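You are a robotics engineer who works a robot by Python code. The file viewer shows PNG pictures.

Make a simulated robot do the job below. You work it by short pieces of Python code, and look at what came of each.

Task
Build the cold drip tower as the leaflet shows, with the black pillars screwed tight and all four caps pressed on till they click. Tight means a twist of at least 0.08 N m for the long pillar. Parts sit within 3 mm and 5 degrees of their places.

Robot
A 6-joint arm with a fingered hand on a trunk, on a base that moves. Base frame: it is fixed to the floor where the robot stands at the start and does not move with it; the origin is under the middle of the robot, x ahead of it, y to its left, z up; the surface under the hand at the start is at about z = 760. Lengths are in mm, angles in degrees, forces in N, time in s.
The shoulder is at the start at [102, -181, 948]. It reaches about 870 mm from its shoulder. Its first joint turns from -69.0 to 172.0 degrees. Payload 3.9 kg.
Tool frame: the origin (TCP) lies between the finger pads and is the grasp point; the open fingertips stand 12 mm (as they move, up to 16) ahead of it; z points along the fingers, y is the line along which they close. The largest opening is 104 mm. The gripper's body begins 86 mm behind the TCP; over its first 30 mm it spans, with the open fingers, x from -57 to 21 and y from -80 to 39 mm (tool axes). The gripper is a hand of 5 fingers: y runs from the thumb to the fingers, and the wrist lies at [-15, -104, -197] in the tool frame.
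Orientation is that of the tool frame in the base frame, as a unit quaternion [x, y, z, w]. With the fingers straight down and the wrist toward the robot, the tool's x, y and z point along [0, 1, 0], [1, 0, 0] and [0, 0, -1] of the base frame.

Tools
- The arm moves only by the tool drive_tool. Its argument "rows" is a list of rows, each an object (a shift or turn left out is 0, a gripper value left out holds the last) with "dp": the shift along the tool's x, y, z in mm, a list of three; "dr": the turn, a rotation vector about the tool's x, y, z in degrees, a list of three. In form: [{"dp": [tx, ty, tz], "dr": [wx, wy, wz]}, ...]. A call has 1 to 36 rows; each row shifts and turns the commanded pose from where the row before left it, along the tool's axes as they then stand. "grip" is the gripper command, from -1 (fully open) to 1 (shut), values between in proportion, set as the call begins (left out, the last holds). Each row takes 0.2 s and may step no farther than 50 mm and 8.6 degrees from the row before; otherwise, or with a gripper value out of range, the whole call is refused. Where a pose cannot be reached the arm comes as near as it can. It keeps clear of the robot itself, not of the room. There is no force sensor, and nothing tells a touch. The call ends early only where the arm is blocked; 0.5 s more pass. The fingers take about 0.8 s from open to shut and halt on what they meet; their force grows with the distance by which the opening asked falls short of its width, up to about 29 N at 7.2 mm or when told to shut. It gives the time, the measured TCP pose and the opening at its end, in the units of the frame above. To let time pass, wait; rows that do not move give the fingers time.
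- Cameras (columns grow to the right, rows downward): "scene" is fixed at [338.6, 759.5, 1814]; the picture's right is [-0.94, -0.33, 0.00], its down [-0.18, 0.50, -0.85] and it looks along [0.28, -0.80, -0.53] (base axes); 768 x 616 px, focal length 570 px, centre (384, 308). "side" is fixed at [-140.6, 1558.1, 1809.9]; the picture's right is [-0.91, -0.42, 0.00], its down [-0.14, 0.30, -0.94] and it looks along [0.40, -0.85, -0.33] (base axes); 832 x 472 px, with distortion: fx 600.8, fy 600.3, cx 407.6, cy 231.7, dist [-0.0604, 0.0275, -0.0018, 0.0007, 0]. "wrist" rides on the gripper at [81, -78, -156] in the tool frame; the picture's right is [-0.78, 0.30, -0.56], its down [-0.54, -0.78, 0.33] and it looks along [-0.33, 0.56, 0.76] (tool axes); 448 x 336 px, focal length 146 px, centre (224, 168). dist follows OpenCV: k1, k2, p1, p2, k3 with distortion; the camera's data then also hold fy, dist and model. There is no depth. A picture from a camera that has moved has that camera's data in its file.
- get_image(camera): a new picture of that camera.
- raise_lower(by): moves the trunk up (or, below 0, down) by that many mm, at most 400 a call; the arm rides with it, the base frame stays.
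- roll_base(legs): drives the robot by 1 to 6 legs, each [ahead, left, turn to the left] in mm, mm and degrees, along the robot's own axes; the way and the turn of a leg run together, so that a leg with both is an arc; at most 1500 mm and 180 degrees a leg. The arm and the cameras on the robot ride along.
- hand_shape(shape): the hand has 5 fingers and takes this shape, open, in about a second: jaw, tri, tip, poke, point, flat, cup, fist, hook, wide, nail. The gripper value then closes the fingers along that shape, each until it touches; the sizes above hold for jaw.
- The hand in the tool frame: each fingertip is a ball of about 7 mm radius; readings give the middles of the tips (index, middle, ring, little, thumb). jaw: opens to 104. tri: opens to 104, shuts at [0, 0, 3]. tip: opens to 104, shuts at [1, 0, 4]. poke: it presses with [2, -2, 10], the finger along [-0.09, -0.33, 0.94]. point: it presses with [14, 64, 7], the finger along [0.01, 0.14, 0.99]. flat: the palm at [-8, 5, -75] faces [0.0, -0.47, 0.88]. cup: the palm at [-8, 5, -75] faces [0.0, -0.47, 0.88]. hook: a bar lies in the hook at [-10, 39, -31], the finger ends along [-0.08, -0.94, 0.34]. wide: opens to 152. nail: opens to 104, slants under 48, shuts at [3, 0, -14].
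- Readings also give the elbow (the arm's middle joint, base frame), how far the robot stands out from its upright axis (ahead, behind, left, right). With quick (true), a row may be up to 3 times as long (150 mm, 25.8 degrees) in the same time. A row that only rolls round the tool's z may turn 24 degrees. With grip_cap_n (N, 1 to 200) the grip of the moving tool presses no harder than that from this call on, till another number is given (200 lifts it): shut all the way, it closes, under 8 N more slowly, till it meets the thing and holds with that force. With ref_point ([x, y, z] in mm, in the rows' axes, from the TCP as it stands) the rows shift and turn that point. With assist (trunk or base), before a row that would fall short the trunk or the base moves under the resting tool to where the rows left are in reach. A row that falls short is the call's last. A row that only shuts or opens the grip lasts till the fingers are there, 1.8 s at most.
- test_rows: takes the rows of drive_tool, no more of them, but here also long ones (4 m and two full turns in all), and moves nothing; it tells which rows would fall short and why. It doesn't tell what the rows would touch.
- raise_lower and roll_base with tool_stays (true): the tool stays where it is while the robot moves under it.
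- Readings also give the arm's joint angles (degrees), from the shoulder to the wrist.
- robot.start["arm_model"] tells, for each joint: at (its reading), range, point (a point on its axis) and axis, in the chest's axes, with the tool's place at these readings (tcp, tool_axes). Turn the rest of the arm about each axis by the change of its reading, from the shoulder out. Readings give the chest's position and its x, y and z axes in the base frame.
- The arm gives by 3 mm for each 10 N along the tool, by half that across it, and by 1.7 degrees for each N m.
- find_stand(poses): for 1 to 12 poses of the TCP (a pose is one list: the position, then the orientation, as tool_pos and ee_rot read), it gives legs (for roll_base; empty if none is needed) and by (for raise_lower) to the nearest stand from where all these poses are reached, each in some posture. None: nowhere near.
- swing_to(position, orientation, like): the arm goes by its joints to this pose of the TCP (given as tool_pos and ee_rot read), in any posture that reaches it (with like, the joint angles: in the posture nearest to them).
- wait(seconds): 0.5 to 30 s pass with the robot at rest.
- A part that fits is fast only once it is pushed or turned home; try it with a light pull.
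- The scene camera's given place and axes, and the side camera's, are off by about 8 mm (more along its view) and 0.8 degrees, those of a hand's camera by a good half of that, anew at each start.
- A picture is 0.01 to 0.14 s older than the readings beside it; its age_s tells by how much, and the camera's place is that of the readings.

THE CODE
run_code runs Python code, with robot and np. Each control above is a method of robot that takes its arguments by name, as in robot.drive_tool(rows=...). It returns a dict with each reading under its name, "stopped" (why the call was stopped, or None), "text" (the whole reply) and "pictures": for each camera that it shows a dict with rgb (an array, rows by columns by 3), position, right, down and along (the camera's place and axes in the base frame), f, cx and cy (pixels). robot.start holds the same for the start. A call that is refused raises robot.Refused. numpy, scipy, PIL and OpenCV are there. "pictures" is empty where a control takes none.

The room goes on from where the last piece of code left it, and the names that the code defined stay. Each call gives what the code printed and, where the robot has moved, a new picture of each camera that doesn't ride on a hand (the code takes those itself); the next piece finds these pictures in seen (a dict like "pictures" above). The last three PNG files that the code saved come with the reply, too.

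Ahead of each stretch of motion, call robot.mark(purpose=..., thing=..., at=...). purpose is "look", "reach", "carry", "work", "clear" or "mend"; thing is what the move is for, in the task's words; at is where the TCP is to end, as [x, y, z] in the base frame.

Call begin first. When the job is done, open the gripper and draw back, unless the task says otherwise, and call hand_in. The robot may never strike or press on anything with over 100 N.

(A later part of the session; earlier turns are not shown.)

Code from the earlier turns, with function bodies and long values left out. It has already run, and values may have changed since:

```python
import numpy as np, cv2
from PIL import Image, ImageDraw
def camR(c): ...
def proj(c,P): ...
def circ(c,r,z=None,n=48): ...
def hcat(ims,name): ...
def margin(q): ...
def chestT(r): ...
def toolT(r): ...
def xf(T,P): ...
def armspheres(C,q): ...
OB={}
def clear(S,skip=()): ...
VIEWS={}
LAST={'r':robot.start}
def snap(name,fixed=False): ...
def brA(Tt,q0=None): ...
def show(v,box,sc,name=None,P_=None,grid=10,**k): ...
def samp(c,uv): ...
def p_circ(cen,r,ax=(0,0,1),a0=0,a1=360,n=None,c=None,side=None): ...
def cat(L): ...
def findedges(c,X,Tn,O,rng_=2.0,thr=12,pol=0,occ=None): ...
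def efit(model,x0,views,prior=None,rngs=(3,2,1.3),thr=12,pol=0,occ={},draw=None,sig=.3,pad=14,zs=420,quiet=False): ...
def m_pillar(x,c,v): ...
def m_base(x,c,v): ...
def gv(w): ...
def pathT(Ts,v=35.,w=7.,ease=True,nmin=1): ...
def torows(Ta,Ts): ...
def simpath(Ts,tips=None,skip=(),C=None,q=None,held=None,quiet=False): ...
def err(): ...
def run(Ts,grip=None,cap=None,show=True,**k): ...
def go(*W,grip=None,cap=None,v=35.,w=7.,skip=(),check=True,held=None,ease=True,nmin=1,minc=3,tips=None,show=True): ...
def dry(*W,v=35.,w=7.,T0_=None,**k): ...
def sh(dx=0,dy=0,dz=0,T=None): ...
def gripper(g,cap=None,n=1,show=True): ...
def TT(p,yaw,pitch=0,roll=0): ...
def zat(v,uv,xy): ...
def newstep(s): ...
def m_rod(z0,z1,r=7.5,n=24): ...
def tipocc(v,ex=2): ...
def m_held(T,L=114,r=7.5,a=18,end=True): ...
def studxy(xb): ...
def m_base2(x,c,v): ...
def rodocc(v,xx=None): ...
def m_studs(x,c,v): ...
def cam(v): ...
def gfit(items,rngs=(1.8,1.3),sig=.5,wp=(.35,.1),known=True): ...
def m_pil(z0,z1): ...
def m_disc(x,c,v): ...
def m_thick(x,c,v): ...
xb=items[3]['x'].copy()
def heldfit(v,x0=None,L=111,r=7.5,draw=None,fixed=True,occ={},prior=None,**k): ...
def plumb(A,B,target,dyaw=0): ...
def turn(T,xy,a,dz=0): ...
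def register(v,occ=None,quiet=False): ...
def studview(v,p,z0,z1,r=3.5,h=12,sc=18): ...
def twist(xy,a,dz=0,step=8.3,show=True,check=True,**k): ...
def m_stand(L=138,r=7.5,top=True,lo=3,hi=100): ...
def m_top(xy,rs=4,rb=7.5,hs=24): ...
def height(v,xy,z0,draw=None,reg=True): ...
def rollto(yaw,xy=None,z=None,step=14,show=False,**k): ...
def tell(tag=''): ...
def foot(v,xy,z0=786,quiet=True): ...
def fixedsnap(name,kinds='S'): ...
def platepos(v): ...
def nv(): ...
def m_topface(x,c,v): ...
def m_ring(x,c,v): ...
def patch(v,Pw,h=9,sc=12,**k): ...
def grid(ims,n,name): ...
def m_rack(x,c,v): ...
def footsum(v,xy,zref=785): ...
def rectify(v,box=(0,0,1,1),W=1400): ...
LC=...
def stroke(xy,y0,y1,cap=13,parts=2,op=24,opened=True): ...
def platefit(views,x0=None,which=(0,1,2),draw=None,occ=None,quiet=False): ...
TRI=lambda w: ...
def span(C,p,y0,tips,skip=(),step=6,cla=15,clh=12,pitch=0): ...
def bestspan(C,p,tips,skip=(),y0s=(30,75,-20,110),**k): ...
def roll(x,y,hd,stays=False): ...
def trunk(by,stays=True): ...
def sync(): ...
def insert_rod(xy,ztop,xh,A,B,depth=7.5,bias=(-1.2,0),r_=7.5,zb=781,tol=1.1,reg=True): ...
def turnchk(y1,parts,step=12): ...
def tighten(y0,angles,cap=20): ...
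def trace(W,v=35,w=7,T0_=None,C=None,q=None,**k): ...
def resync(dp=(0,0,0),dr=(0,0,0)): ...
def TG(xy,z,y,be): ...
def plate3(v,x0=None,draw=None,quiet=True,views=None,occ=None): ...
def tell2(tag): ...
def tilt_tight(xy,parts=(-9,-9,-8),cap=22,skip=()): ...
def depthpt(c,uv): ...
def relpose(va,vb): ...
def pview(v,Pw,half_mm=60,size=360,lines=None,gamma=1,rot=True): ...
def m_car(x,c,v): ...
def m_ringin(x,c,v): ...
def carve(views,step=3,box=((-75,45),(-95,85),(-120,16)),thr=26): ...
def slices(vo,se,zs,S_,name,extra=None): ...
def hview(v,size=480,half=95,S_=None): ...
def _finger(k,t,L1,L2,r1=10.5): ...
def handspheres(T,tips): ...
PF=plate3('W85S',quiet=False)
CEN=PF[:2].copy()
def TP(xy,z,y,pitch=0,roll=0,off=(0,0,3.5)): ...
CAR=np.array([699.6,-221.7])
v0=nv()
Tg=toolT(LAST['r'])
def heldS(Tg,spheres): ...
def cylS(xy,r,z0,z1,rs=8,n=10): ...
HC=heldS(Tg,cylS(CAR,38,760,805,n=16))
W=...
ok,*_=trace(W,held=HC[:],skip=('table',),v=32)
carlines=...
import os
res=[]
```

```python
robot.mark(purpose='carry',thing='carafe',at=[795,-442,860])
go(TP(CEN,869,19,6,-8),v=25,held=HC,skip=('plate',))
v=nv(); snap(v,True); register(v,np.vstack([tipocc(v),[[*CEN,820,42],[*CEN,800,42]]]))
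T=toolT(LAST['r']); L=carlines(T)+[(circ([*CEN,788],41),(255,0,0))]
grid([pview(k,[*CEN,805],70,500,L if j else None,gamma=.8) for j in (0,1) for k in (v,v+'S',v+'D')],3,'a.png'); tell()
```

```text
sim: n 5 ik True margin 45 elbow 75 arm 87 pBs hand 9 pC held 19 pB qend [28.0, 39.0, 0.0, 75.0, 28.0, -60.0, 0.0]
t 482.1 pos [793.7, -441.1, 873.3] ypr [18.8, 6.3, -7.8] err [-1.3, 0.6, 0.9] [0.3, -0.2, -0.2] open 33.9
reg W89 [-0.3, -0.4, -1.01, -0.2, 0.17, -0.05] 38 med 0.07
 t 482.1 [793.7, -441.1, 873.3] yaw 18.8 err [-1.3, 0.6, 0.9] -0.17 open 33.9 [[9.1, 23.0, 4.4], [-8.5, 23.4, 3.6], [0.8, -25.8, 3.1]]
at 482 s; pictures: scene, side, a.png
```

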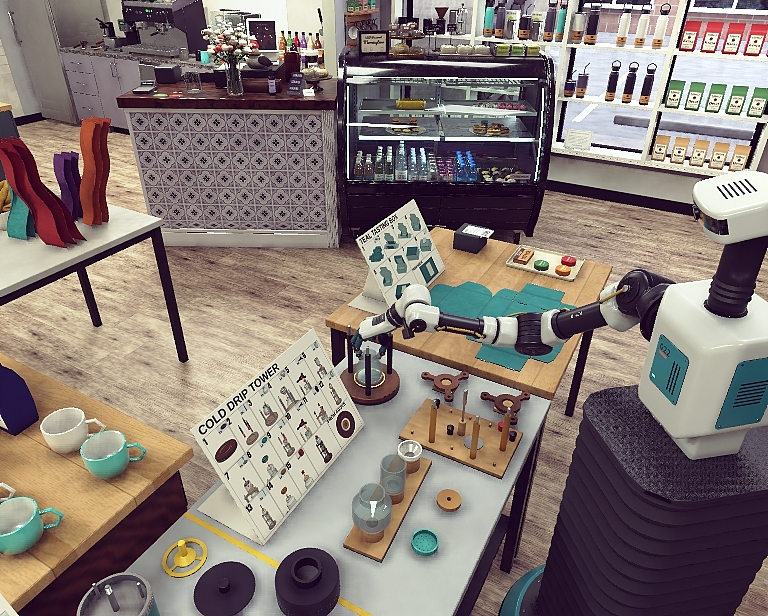

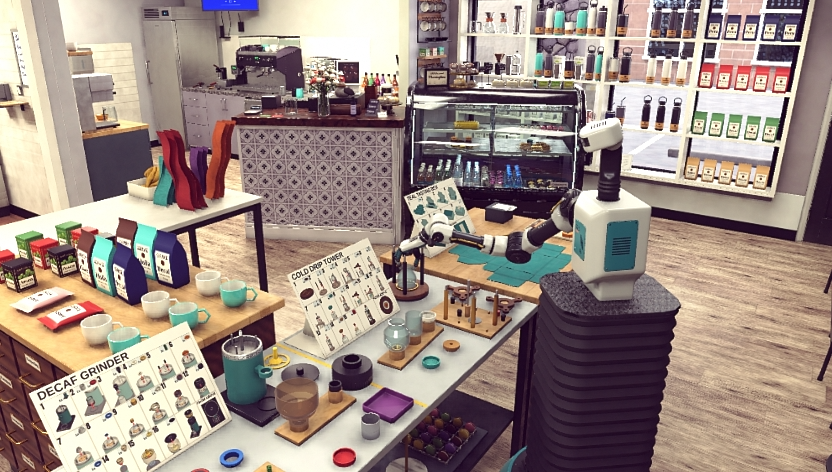

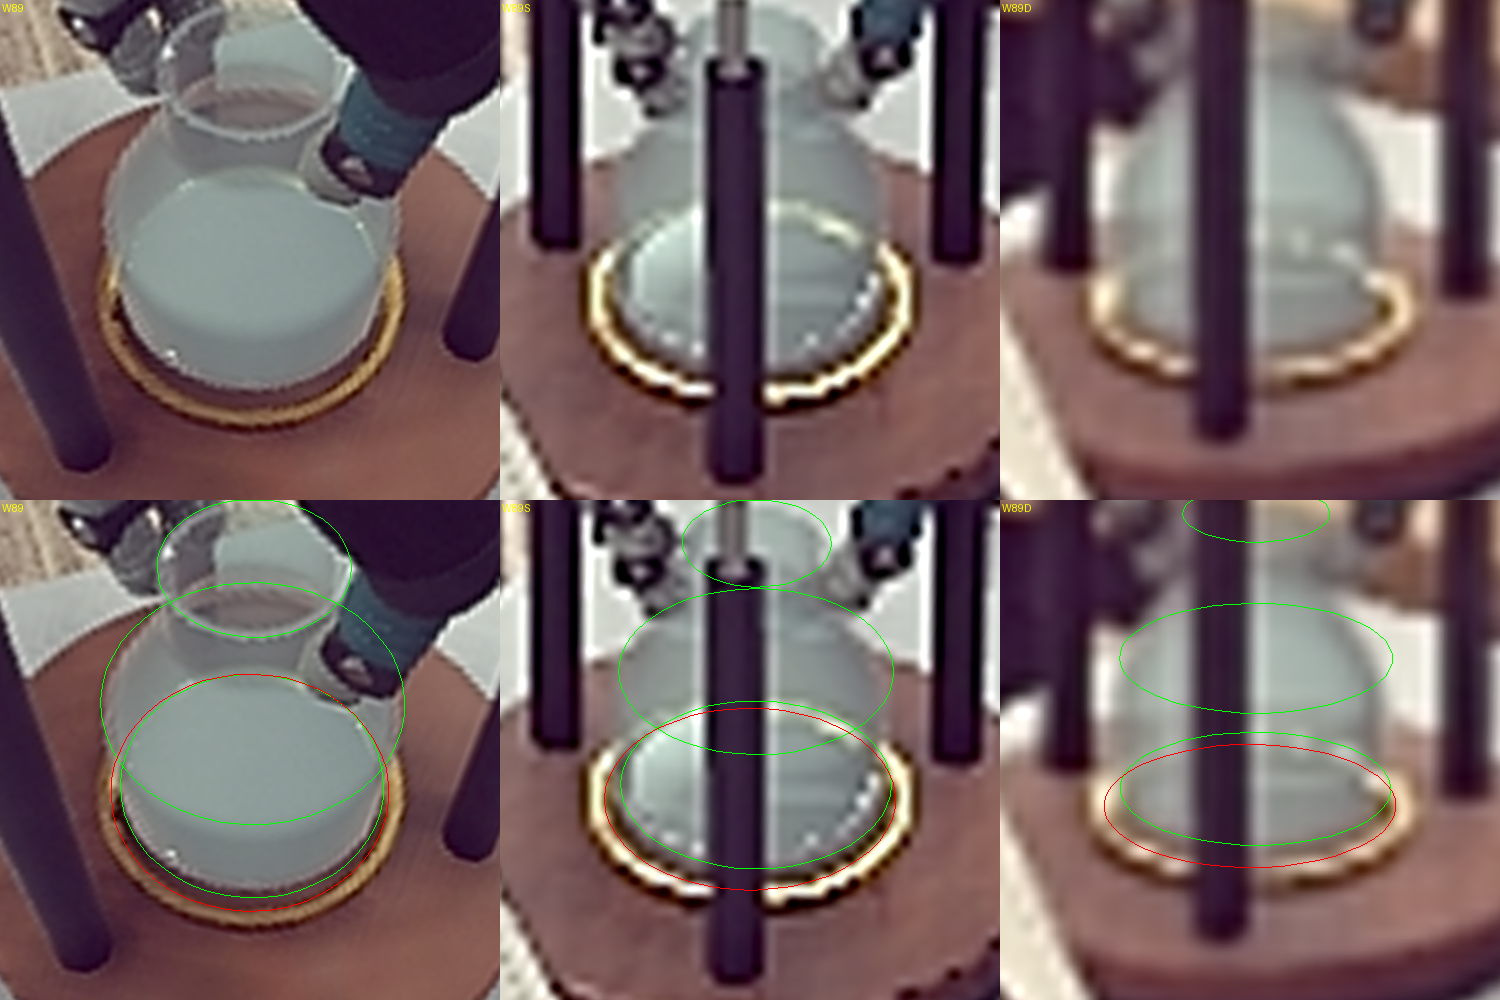

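```python
go(sh(1.2,-0.5,-4),sh(1.2,-0.5,-14),v=7,held=HC,skip=('plate',),show=False); tell()
v=nv(); snap(v,True); register(v,np.vstack([tipocc(v),[[*CEN,820,42],[*CEN,800,42]]]))
T=toolT(LAST['r']); L=[circ([*CEN,z+21],r_) for z,r_ in ((843.5,20.3),(800,38),(760,38))]
grid([pview(k,[*CEN,815],70,500,L if j else None,gamma=.8) for j in (0,1) for k in (v,v+'S',v+'D')],3,'a.png')
```

```text
t 483.0 [795.2, -440.1, 864.0] yaw 18.8 err [-1.0, 2.1, 5.6] -0.17 open 34.6 [[9.1, 21.5, 4.6], [-8.8, 23.8, 3.1], [-1.4, -26.4, 3.7]]
reg W90 [-0.3, -0.32, -1.13, -0.11, 0.14, -0.05] 37 med 0.09
at 483 s; pictures: scene, side, a.png
```

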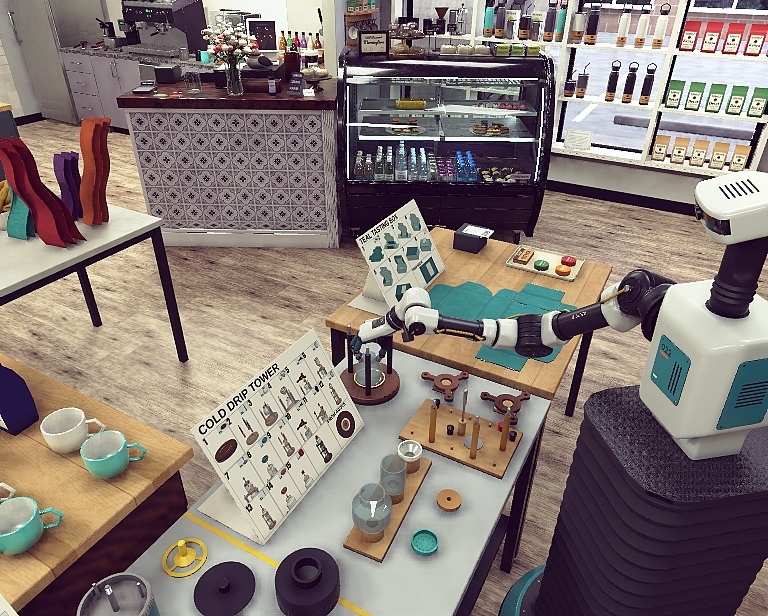

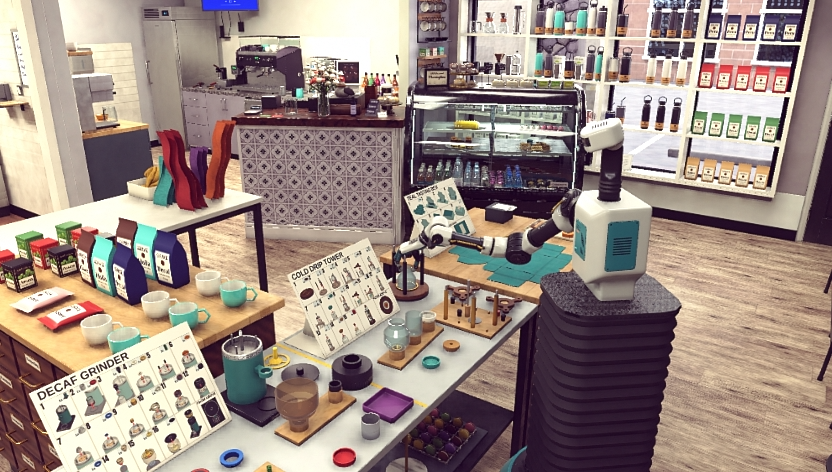

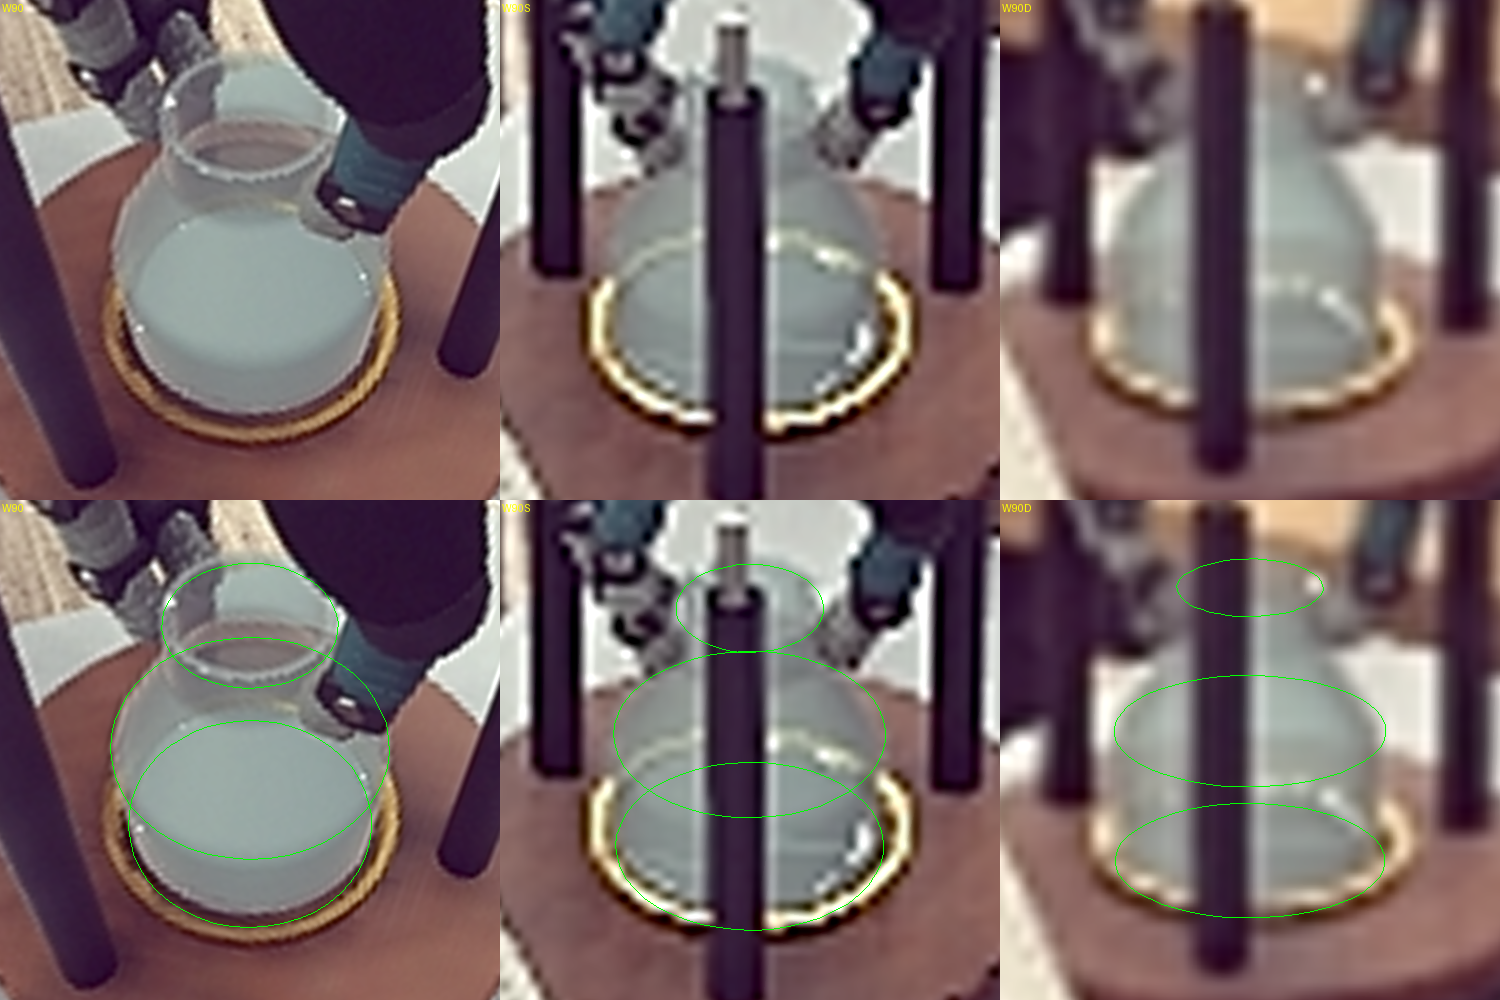

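```python
print(xb, PF, CAR, Tg[:3,3])
hcat([show('W90',(170,90,300,250),6,grid=0,gamma=.75),show('W89',(170,90,300,250),6,grid=0,gamma=.75)],'a.png')
```

```text
[ 795.5 -442.1  778.9   87.7  757.9] [ 795.5 -442.1  -12.3] [ 699.6 -221.7] [ 699.  -221.   839.5]
at 483 s; pictures: a.png
```

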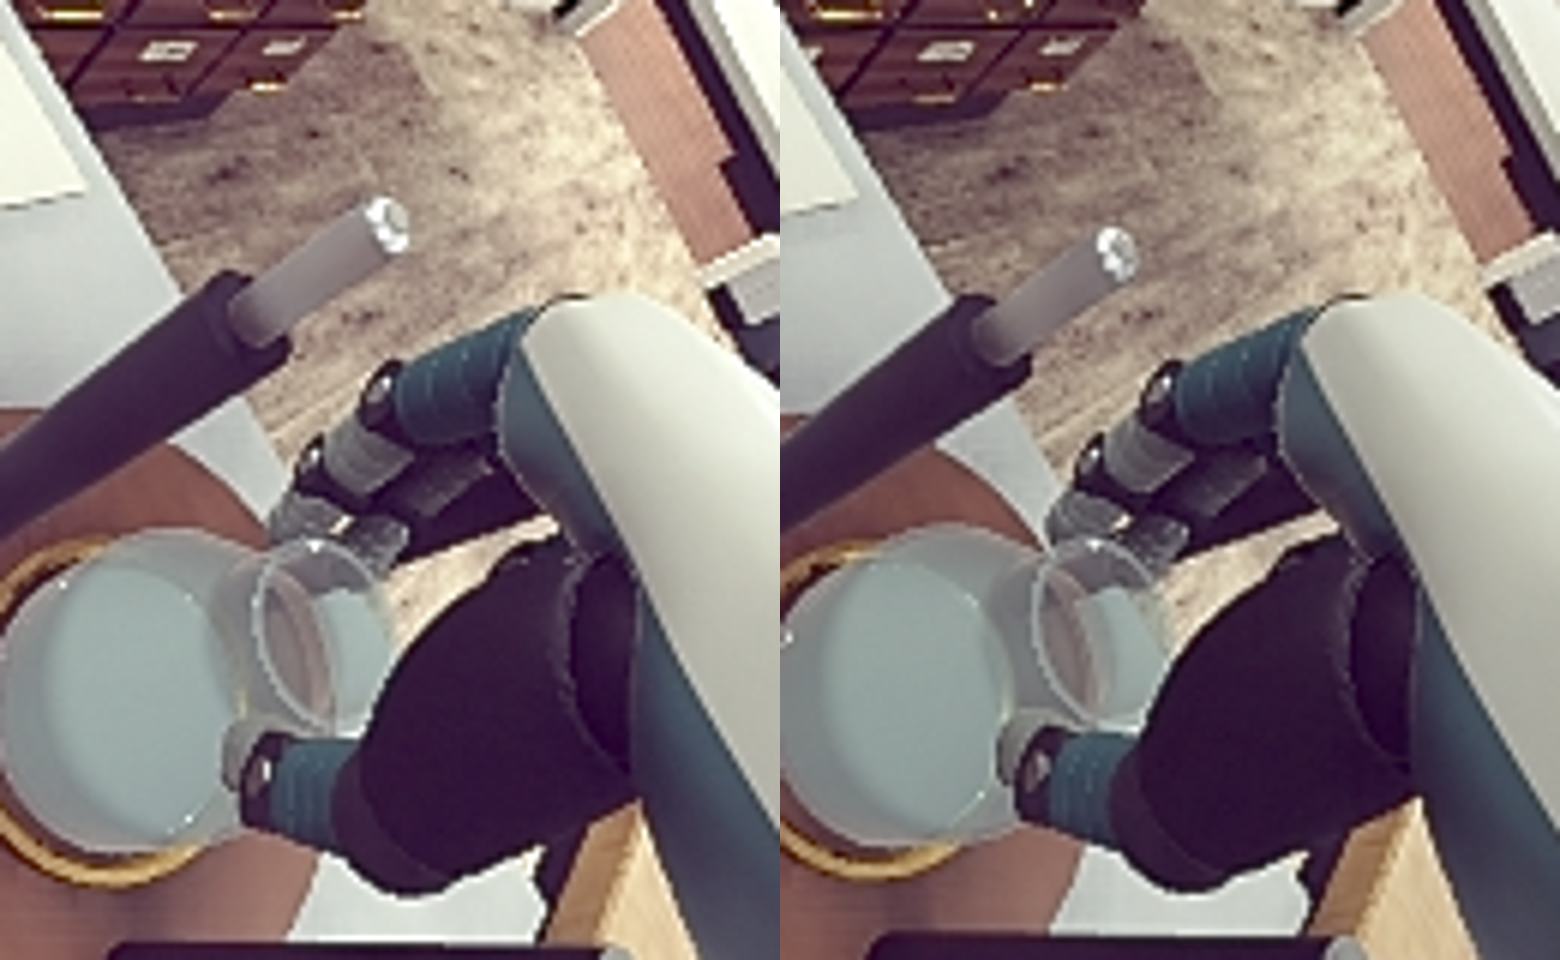

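```python
cands=[]
for v_,(k,c) in VIEWS.items():
    if k!='W': continue
    cc=cam(v_); uv=proj(cc,circ([*CEN,785],45,n=12)); d=np.array([*CEN,785])-cc['position']
    if (uv[:,0]>0).all() and (uv[:,0]<448).all() and (uv[:,1]>0).all() and (uv[:,1]<336).all() and d@camR(cc)[2]>0:
        cands.append((v_,int(np.linalg.norm(d)),int(np.degrees(np.arctan2(-d[2],np.hypot(*d[:2])))),int(np.degrees(np.arctan2(-d[1],-d[0])))))
print(cands)
```

```text
[('W0', 728, 36, 169), ('W1', 989, 43, 171), ('W2', 862, 52, -174), ('W3', 502, 48, 150), ('W4', 452, 43, 150), ('W5', 413, 37, 150), ('W6', 413, 37, 151), ('W7', 311, 73, 148), ('W8', 311, 73, 149), ('W9', 280, 79, 171), ('W10', 269, 79, 171), ('W11', 290, 64, 54), ('W12', 289, 64, 54), ('W13', 268, 81, 173), ('W14', 293, 65, 52), ('W15h', 291, 65, 52), ('W15', 291, 65, 51), ('W16h', 291, 65, 50), ('W16', 290, 65, 51), ('W17', 291, 64, 47), ('W18', 291, 64, 47), ('W19', 290, 63, 47), ('W20', 291, 63, 48), ('W21', 290, 63, 47), ('W22', 290, 64, 47), ('W23', 289, 64, 47), ('W24', 287, 64, 50), ('W25', 288, 63, 48), ('W26', 290, 63, 47), ('W27', 290, 64, 48), ('W28', 288, 64, 47), ('W29', 288, 63, 48), ('W30', 289, 63, 47), ('W31', 286, 65, 54), ('W32', 390, 62, 131), ('W33', 532, 36, 157), ('W34', 331, 59, -149), ('W35', 323, 57, -150), ('W36', 317, 56, -149), ('W37', 272, 81, 36), ('W38', 269, 80, 29), ('W39', 270, 81, 32), ('W40', 270, 80, 29), ('W41', 270, 80, 23), ('W42', 271, 80, 21), ('W43', 271, 80, 21), ('W44', 271, 80, 22), ('W45', 270, 80, 23), ('W46', 279, 74, 130), ('W47', 269, 81, 26), ('W49', 307, 67, 170), ('W50', 300, 66, 175), ('W51', 291, 65, 175), ('W52', 312, 58, 78), ('W53', 309, 59, 75), ('W54', 309, 59, 75), ('W55', 309, 59, 75), ('W56', 311, 59, 75), ('W57', 308, 59, 75), ('W58', 308, 59, 75), ('W59', 308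, 59, 75), ('W60', 309, 59, 75), ('W61', 308, 59, 75), ('W62', 310, 59, 139), ('W63', 316, 57, 105), ('W64', 319, 64, 141), ('W65', 319, 64, 141), ('W66', 318, 64, 141), ('W67', 322, 63, 136), ('W68', 323, 62, 131), ('W69', 326, 62, 126), ('W70', 324, 62, 126), ('W71', 315, 64, 142), ('W72', 315, 63, 142), ('W73', 320, 63, 134), ('W74', 323, 62, 126), ('W75', 321, 62, 125), ('W76', 315, 64, -167), ('W77', 315, 64, -167), ('W78', 309, 66, -179), ('W79', 304, 69, 168), ('W80', 304, 69, 168), ('W81', 291, 81, -119), ('W82', 289, 81, -119), ('W83', 288, 84, -153), ('W84', 289, 85, 158), ('W85', 290, 85, 163), ('W88', 336, 66, 150), ('W89', 257, 58, 151), ('W90', 249, 57, 150)]
at 483 s; pictures: none, as the robot has not moved
```

```python
grid([pview(k,[*CEN,785],55,500,gamma=.7) for k in ('W61','W75','W34','W80','W89','W90')],3,'a.png')
hcat([pview('W90',[*CEN,785],55,780,gamma=.7),pview('W90',[*CEN,785],55,780,[(circ([*CEN,781],38),(0,255,0)),(circ([*CEN,786],38),(255,0,0))],gamma=.7)],'b.png')
```

```text
at 483 s; pictures: a.png, b.png
```

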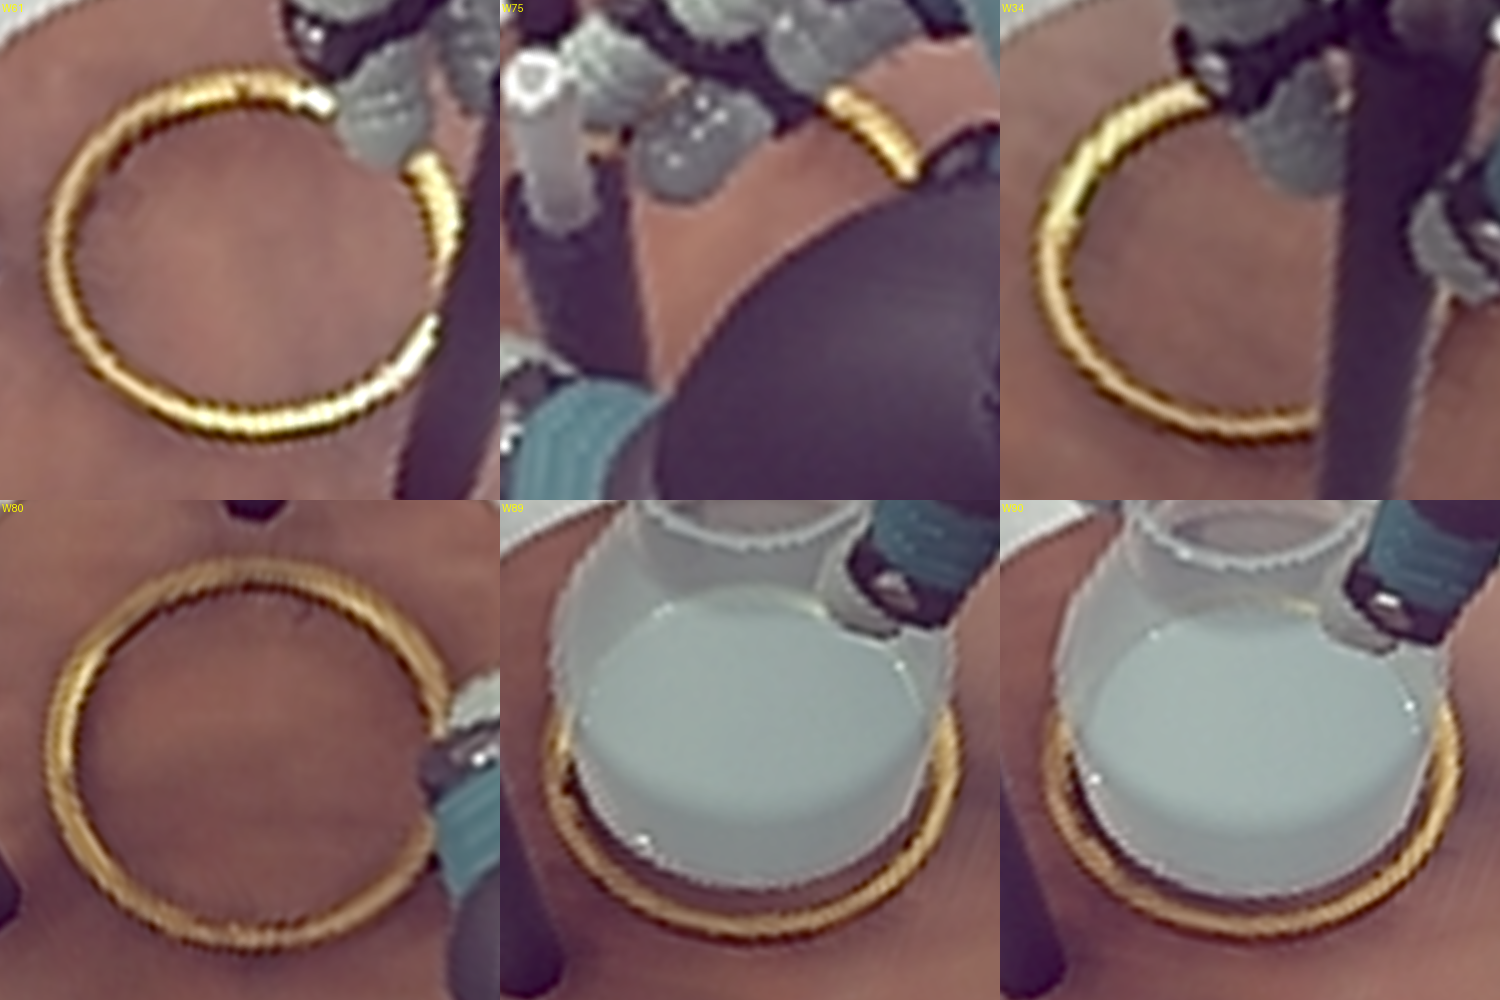

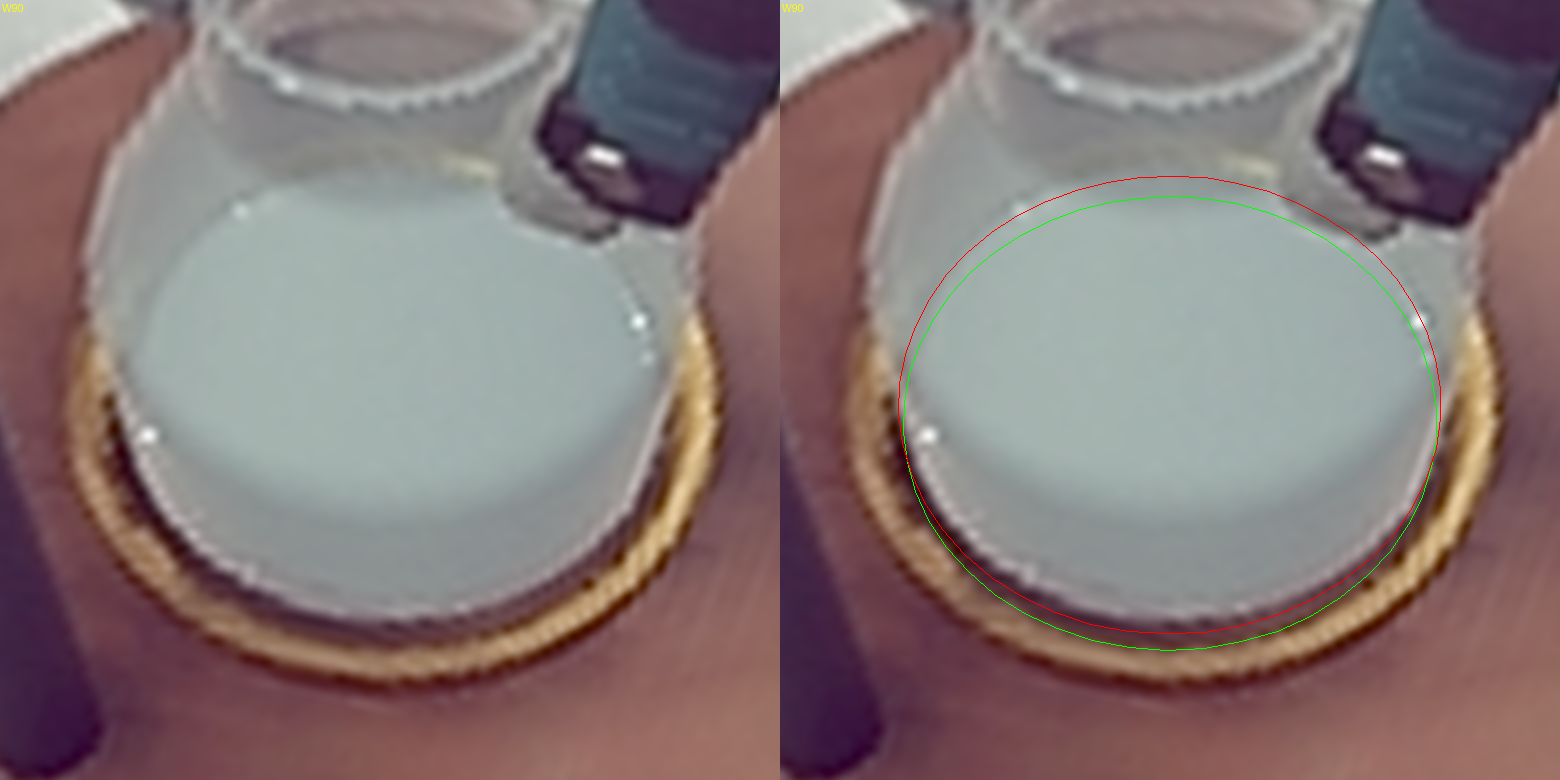

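```python
go(sh(-0.5,0.2,6),sh(-2.2,1.1,6.5),sh(-2.2,1.1,0.5),v=5,held=HC,skip=('plate',),show=False); tell()
v=nv(); snap(v,True); register(v,np.vstack([tipocc(v),[[*CEN,820,42],[*CEN,800,42]]]))
T=toolT(LAST['r']); L=[circ([*CEN,z+21],r_) for z,r_ in ((843.5,20.3),(800,38),(760,38))]
grid([pview(k,[*CEN,815],70,500,L if j else None,gamma=.8) for j in (0,1) for k in (v,v+'S',v+'D')],3,'a.png')
```

```text
t 484.3 [792.7, -440.9, 862.5] yaw 18.8 err [-1.3, 0.2, 3.6] -0.18 open 34.7 [[9.1, 21.5, 4.6], [-8.8, 23.8, 3.1], [-1.4, -26.4, 3.7]]
reg W91 [-0.33, -0.18, 0.28, -0.21, 0.07, -0.04] 37 med 0.10
at 484 s; pictures: scene, side, a.png
```

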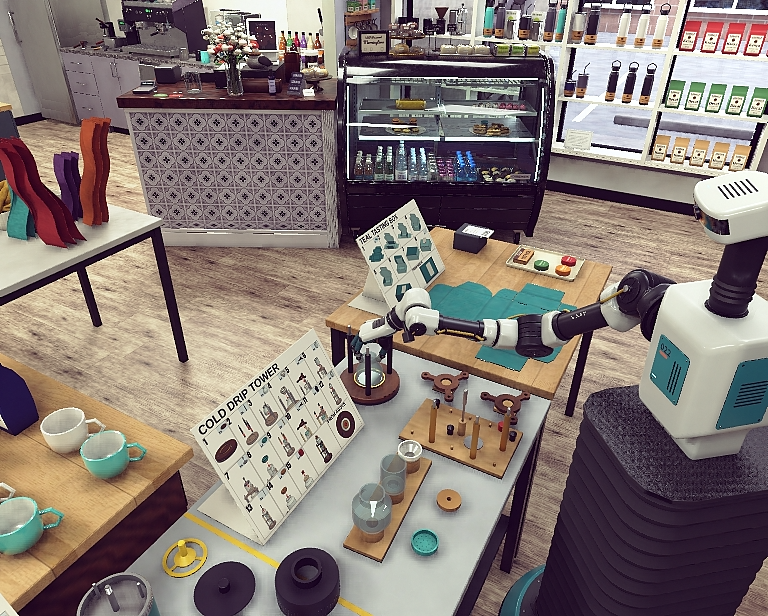

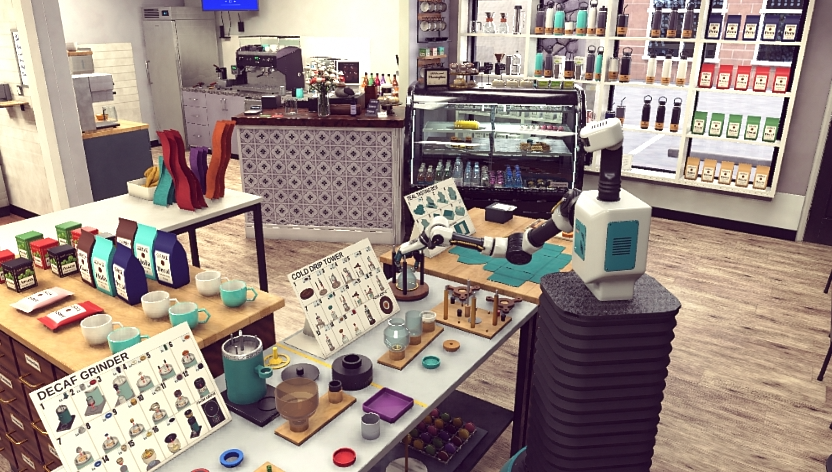

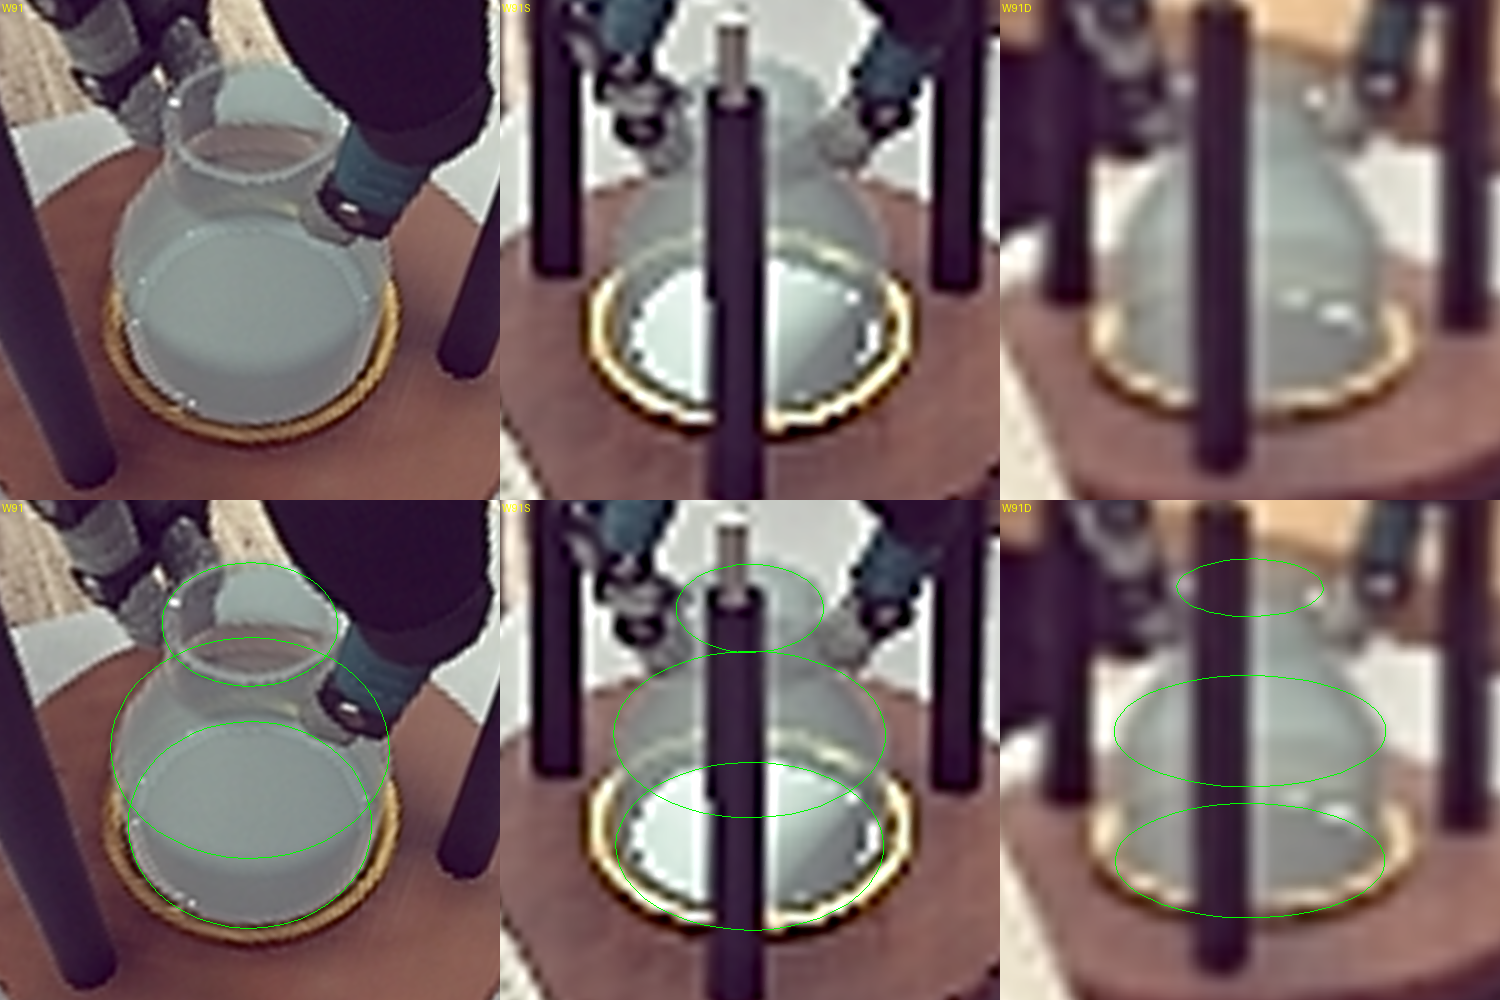

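```python
def seenby(Pw,r=30,maxd=450):
    o=[]
    for v_,(k,c) in VIEWS.items():
        if k!='W': continue
        cc=cam(v_); uv=proj(cc,circ(Pw,r,n=12)); d=np.array(Pw,float)-cc['position']; D=np.linalg.norm(d)
        if (uv[:,0]>0).all() and (uv[:,0]<448).all() and (uv[:,1]>0).all() and (uv[:,1]<336).all() and d@camR(cc)[2]>0 and D<maxd:
            S=tipocc(v_,0); sv=S[:,:3]-cc['position']; al=sv@d/D; pe=np.sqrt(np.maximum((sv**2).sum(1)-al**2,0)); oc=((pe<S[:,3])&(al>15)&(al<D)).any()
            o.append((v_,int(D),int(np.degrees(np.arctan2(-d[2],np.hypot(*d[:2])))),int(np.degrees(np.arctan2(-d[1],-d[0]))),'occ' if oc else ''))
    return o
c_=seenby([591.5,-179.3,815]); print(c_)
vs=[x[0] for x in sorted(c_,key=lambda x:x[1]) if not x[4]][:5]
grid([pview(k,[591.5,-179.3,805],55,500,gamma=.9) for k in vs+['W91S']],3,'a.png')
```

```text
[('W3', 372, 69, -129, ''), ('W4', 312, 64, -128, ''), ('W5', 258, 59, -128, ''), ('W6', 258, 59, -128, ''), ('W33', 356, 53, -153, ''), ('W34', 435, 35, -80, ''), ('W35', 429, 34, -81, ''), ('W36', 426, 33, -81, ''), ('W48', 405, 45, -142, ''), ('W49', 362, 44, -70, ''), ('W50', 362, 42, -71, ''), ('W51', 355, 41, -71, ''), ('W86', 211, 66, -103, ''), ('W87', 178, 61, -102, '')]
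at 484 s; pictures: a.png
```

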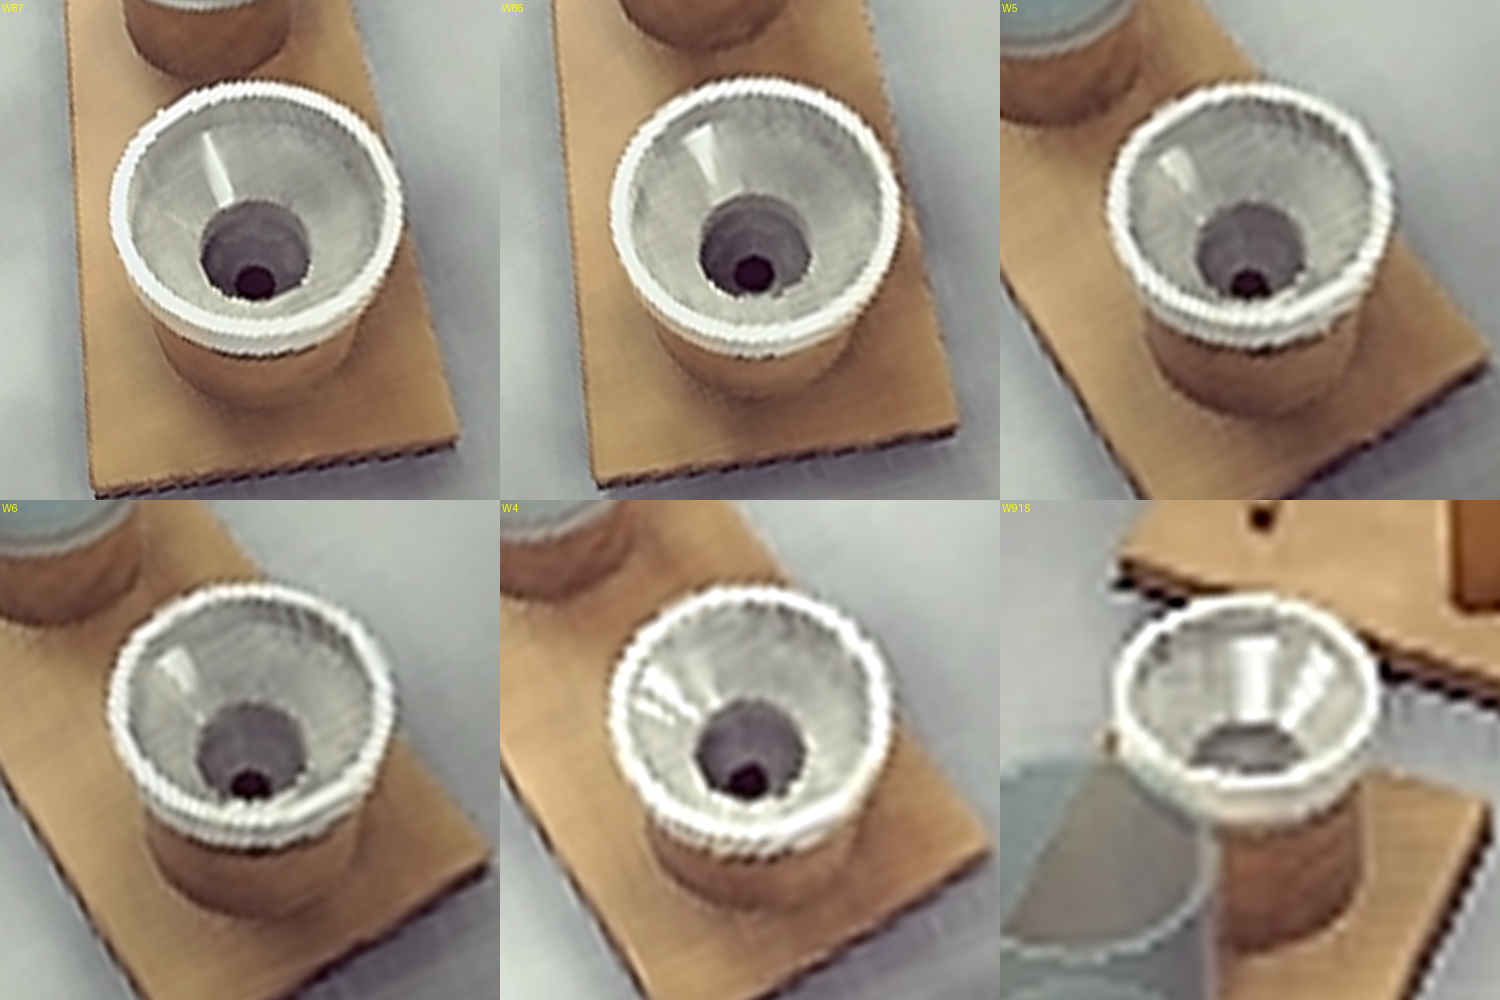

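```python
def m_fun(x,c,v): return [p_circ(x[:3],x[3],c=c,side='far',a1=95,n=30),p_circ([x[0],x[1],x[2]-x[4]],x[3],c=c,side='near',a1=70,n=20)]
xfu=efit(m_fun,[591.5,-179.3,826.4,29,8],['W87','W86','W5','W4','W33','W50','W91S'],prior=[5,5,5,2,3],pol=-1,draw='a.png')
FUN=xfu[:2].copy()
C=chestT(LAST['r']); Ci=np.linalg.inv(C)
OB['carafe']=(*CEN,21,865); OB['carafeb']=(*CEN,38,835)
for pitch,roll_ in ((0,0),(6,-8),(0,-5)):
    o=[]
    for y in range(-20,111,10):
        T=TP(FUN,822,y,pitch,roll_); q=brA(Ci@T)
        if q is None: o.append((y,None)); continue
        o.append((y,int(margin(q)),int(q[1]),int(q[3]),int(clear(armspheres(C,q))[0]),int(clear(handspheres(T,TRI(76)),('funnel',))[0])))
    print(pitch,roll_,o)
    o=[]
    for y in range(-20,111,5):
        cl=min(clear(handspheres(TP(CEN,z,y,pitch,roll_),TRI(70)),('carafe','carafeb','plate'))[0] for z in (880,895,910,925,940))
        o.append((y,int(cl)))
    print('  place',o)
```

```text
[592.57, -178.2, 825.41, 28.76, 11.83] sd [0.1, 0.13, 0.31, 0.13, 0.55] {'W87': (50, 0.3), 'W86': (50, 0.57), 'W5': (50, 0.16), 'W4': (50, 0.28), 'W33': (49, 0.16), 'W50': (47, 0.37), 'W91S': (50, 0.19)}
0 0 [(-20, 9, -13, 90, 66, 37), (-10, None), (0, None), (10, None), (20, None), (30, 22, 0, 104, 6, 31), (40, 25, 2, 104, -5, 21), (50, 29, 6, 104, -8, 11), (60, 30, 9, 102, -10, 2), (70, 27, 12, 100, -6, -3), (80, 24, 13, 97, 0, -5), (90, 20, 14, 93, 9, -10), (100, 16, 14, 88, 17, -10), (110, 11, 14, 83, 12, -4)]
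  place [(-20, -10), (-15, -9), (-10, -10), (-5, -10), (0, -10), (5, -7), (10, -2), (15, 2), (20, 3), (25, 2), (30, 1), (35, 1), (40, -1), (45, -3), (50, -3), (55, -1), (60, 0), (65, 3), (70, 6), (75, 8), (80, 3), (85, -1), (90, -7), (95, -10), (100, -10), (105, -9), (110, -10)]
6 -8 [(-20, None), (-10, None), (0, None), (10, None), (20, None), (30, None), (40, None), (50, 25, 2, 108, -4, 8), (60, 30, 7, 107, -8, 1), (70, 34, 11, 106, -4, -1), (80, 34, 15, 104, 5, -4), (90, 30, 17, 100, 14, -8), (100, 25, 18, 95, 14, -5), (110, 20, 18, 90, 12, 1)]
  place [(-20, -8), (-15, -8), (-10, -10), (-5, -10), (0, -8), (5, -3), (10, 1), (15, 6), (20, 9), (25, 8), (30, 6), (35, 2), (40, -1), (45, -4), (50, -5), (55, -6), (60, -6), (65, -5), (70, -2), (75, 1), (80, -1), (85, -6), (90, -9), (95, -9), (100, -8), (105, -8), (110, -10)]
0 -5 [(-20, None), (-10, 9, -13, 91, 66, 47), (0, None), (10, None), (20, None), (30, None), (40, 22, 0, 104, 6, 18), (50, 26, 3, 104, -5, 8), (60, 29, 6, 104, -8, 0), (70, 29, 9, 102, -9, -4), (80, 26, 12, 100, -5, -7), (90, 23, 14, 97, 1, -10), (100, 18, 14, 93, 10, -9), (110, 14, 14, 88, 17, -1)]
  place [(-20, -10), (-15, -7), (-10, -10), (-5, -10), (0, -10), (5, -5), (10, 0), (15, 5), (20, 4), (25, 3), (30, 3), (35, 2), (40, 0), (45, -3), (50, -3), (55, -2), (60, 0), (65, 1), (70, 4), (75, 4), (80, 0), (85, -5), (90, -10), (95, -10), (100, -10), (105, -7), (110, -10)]
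at 484 s; pictures: a.png
```

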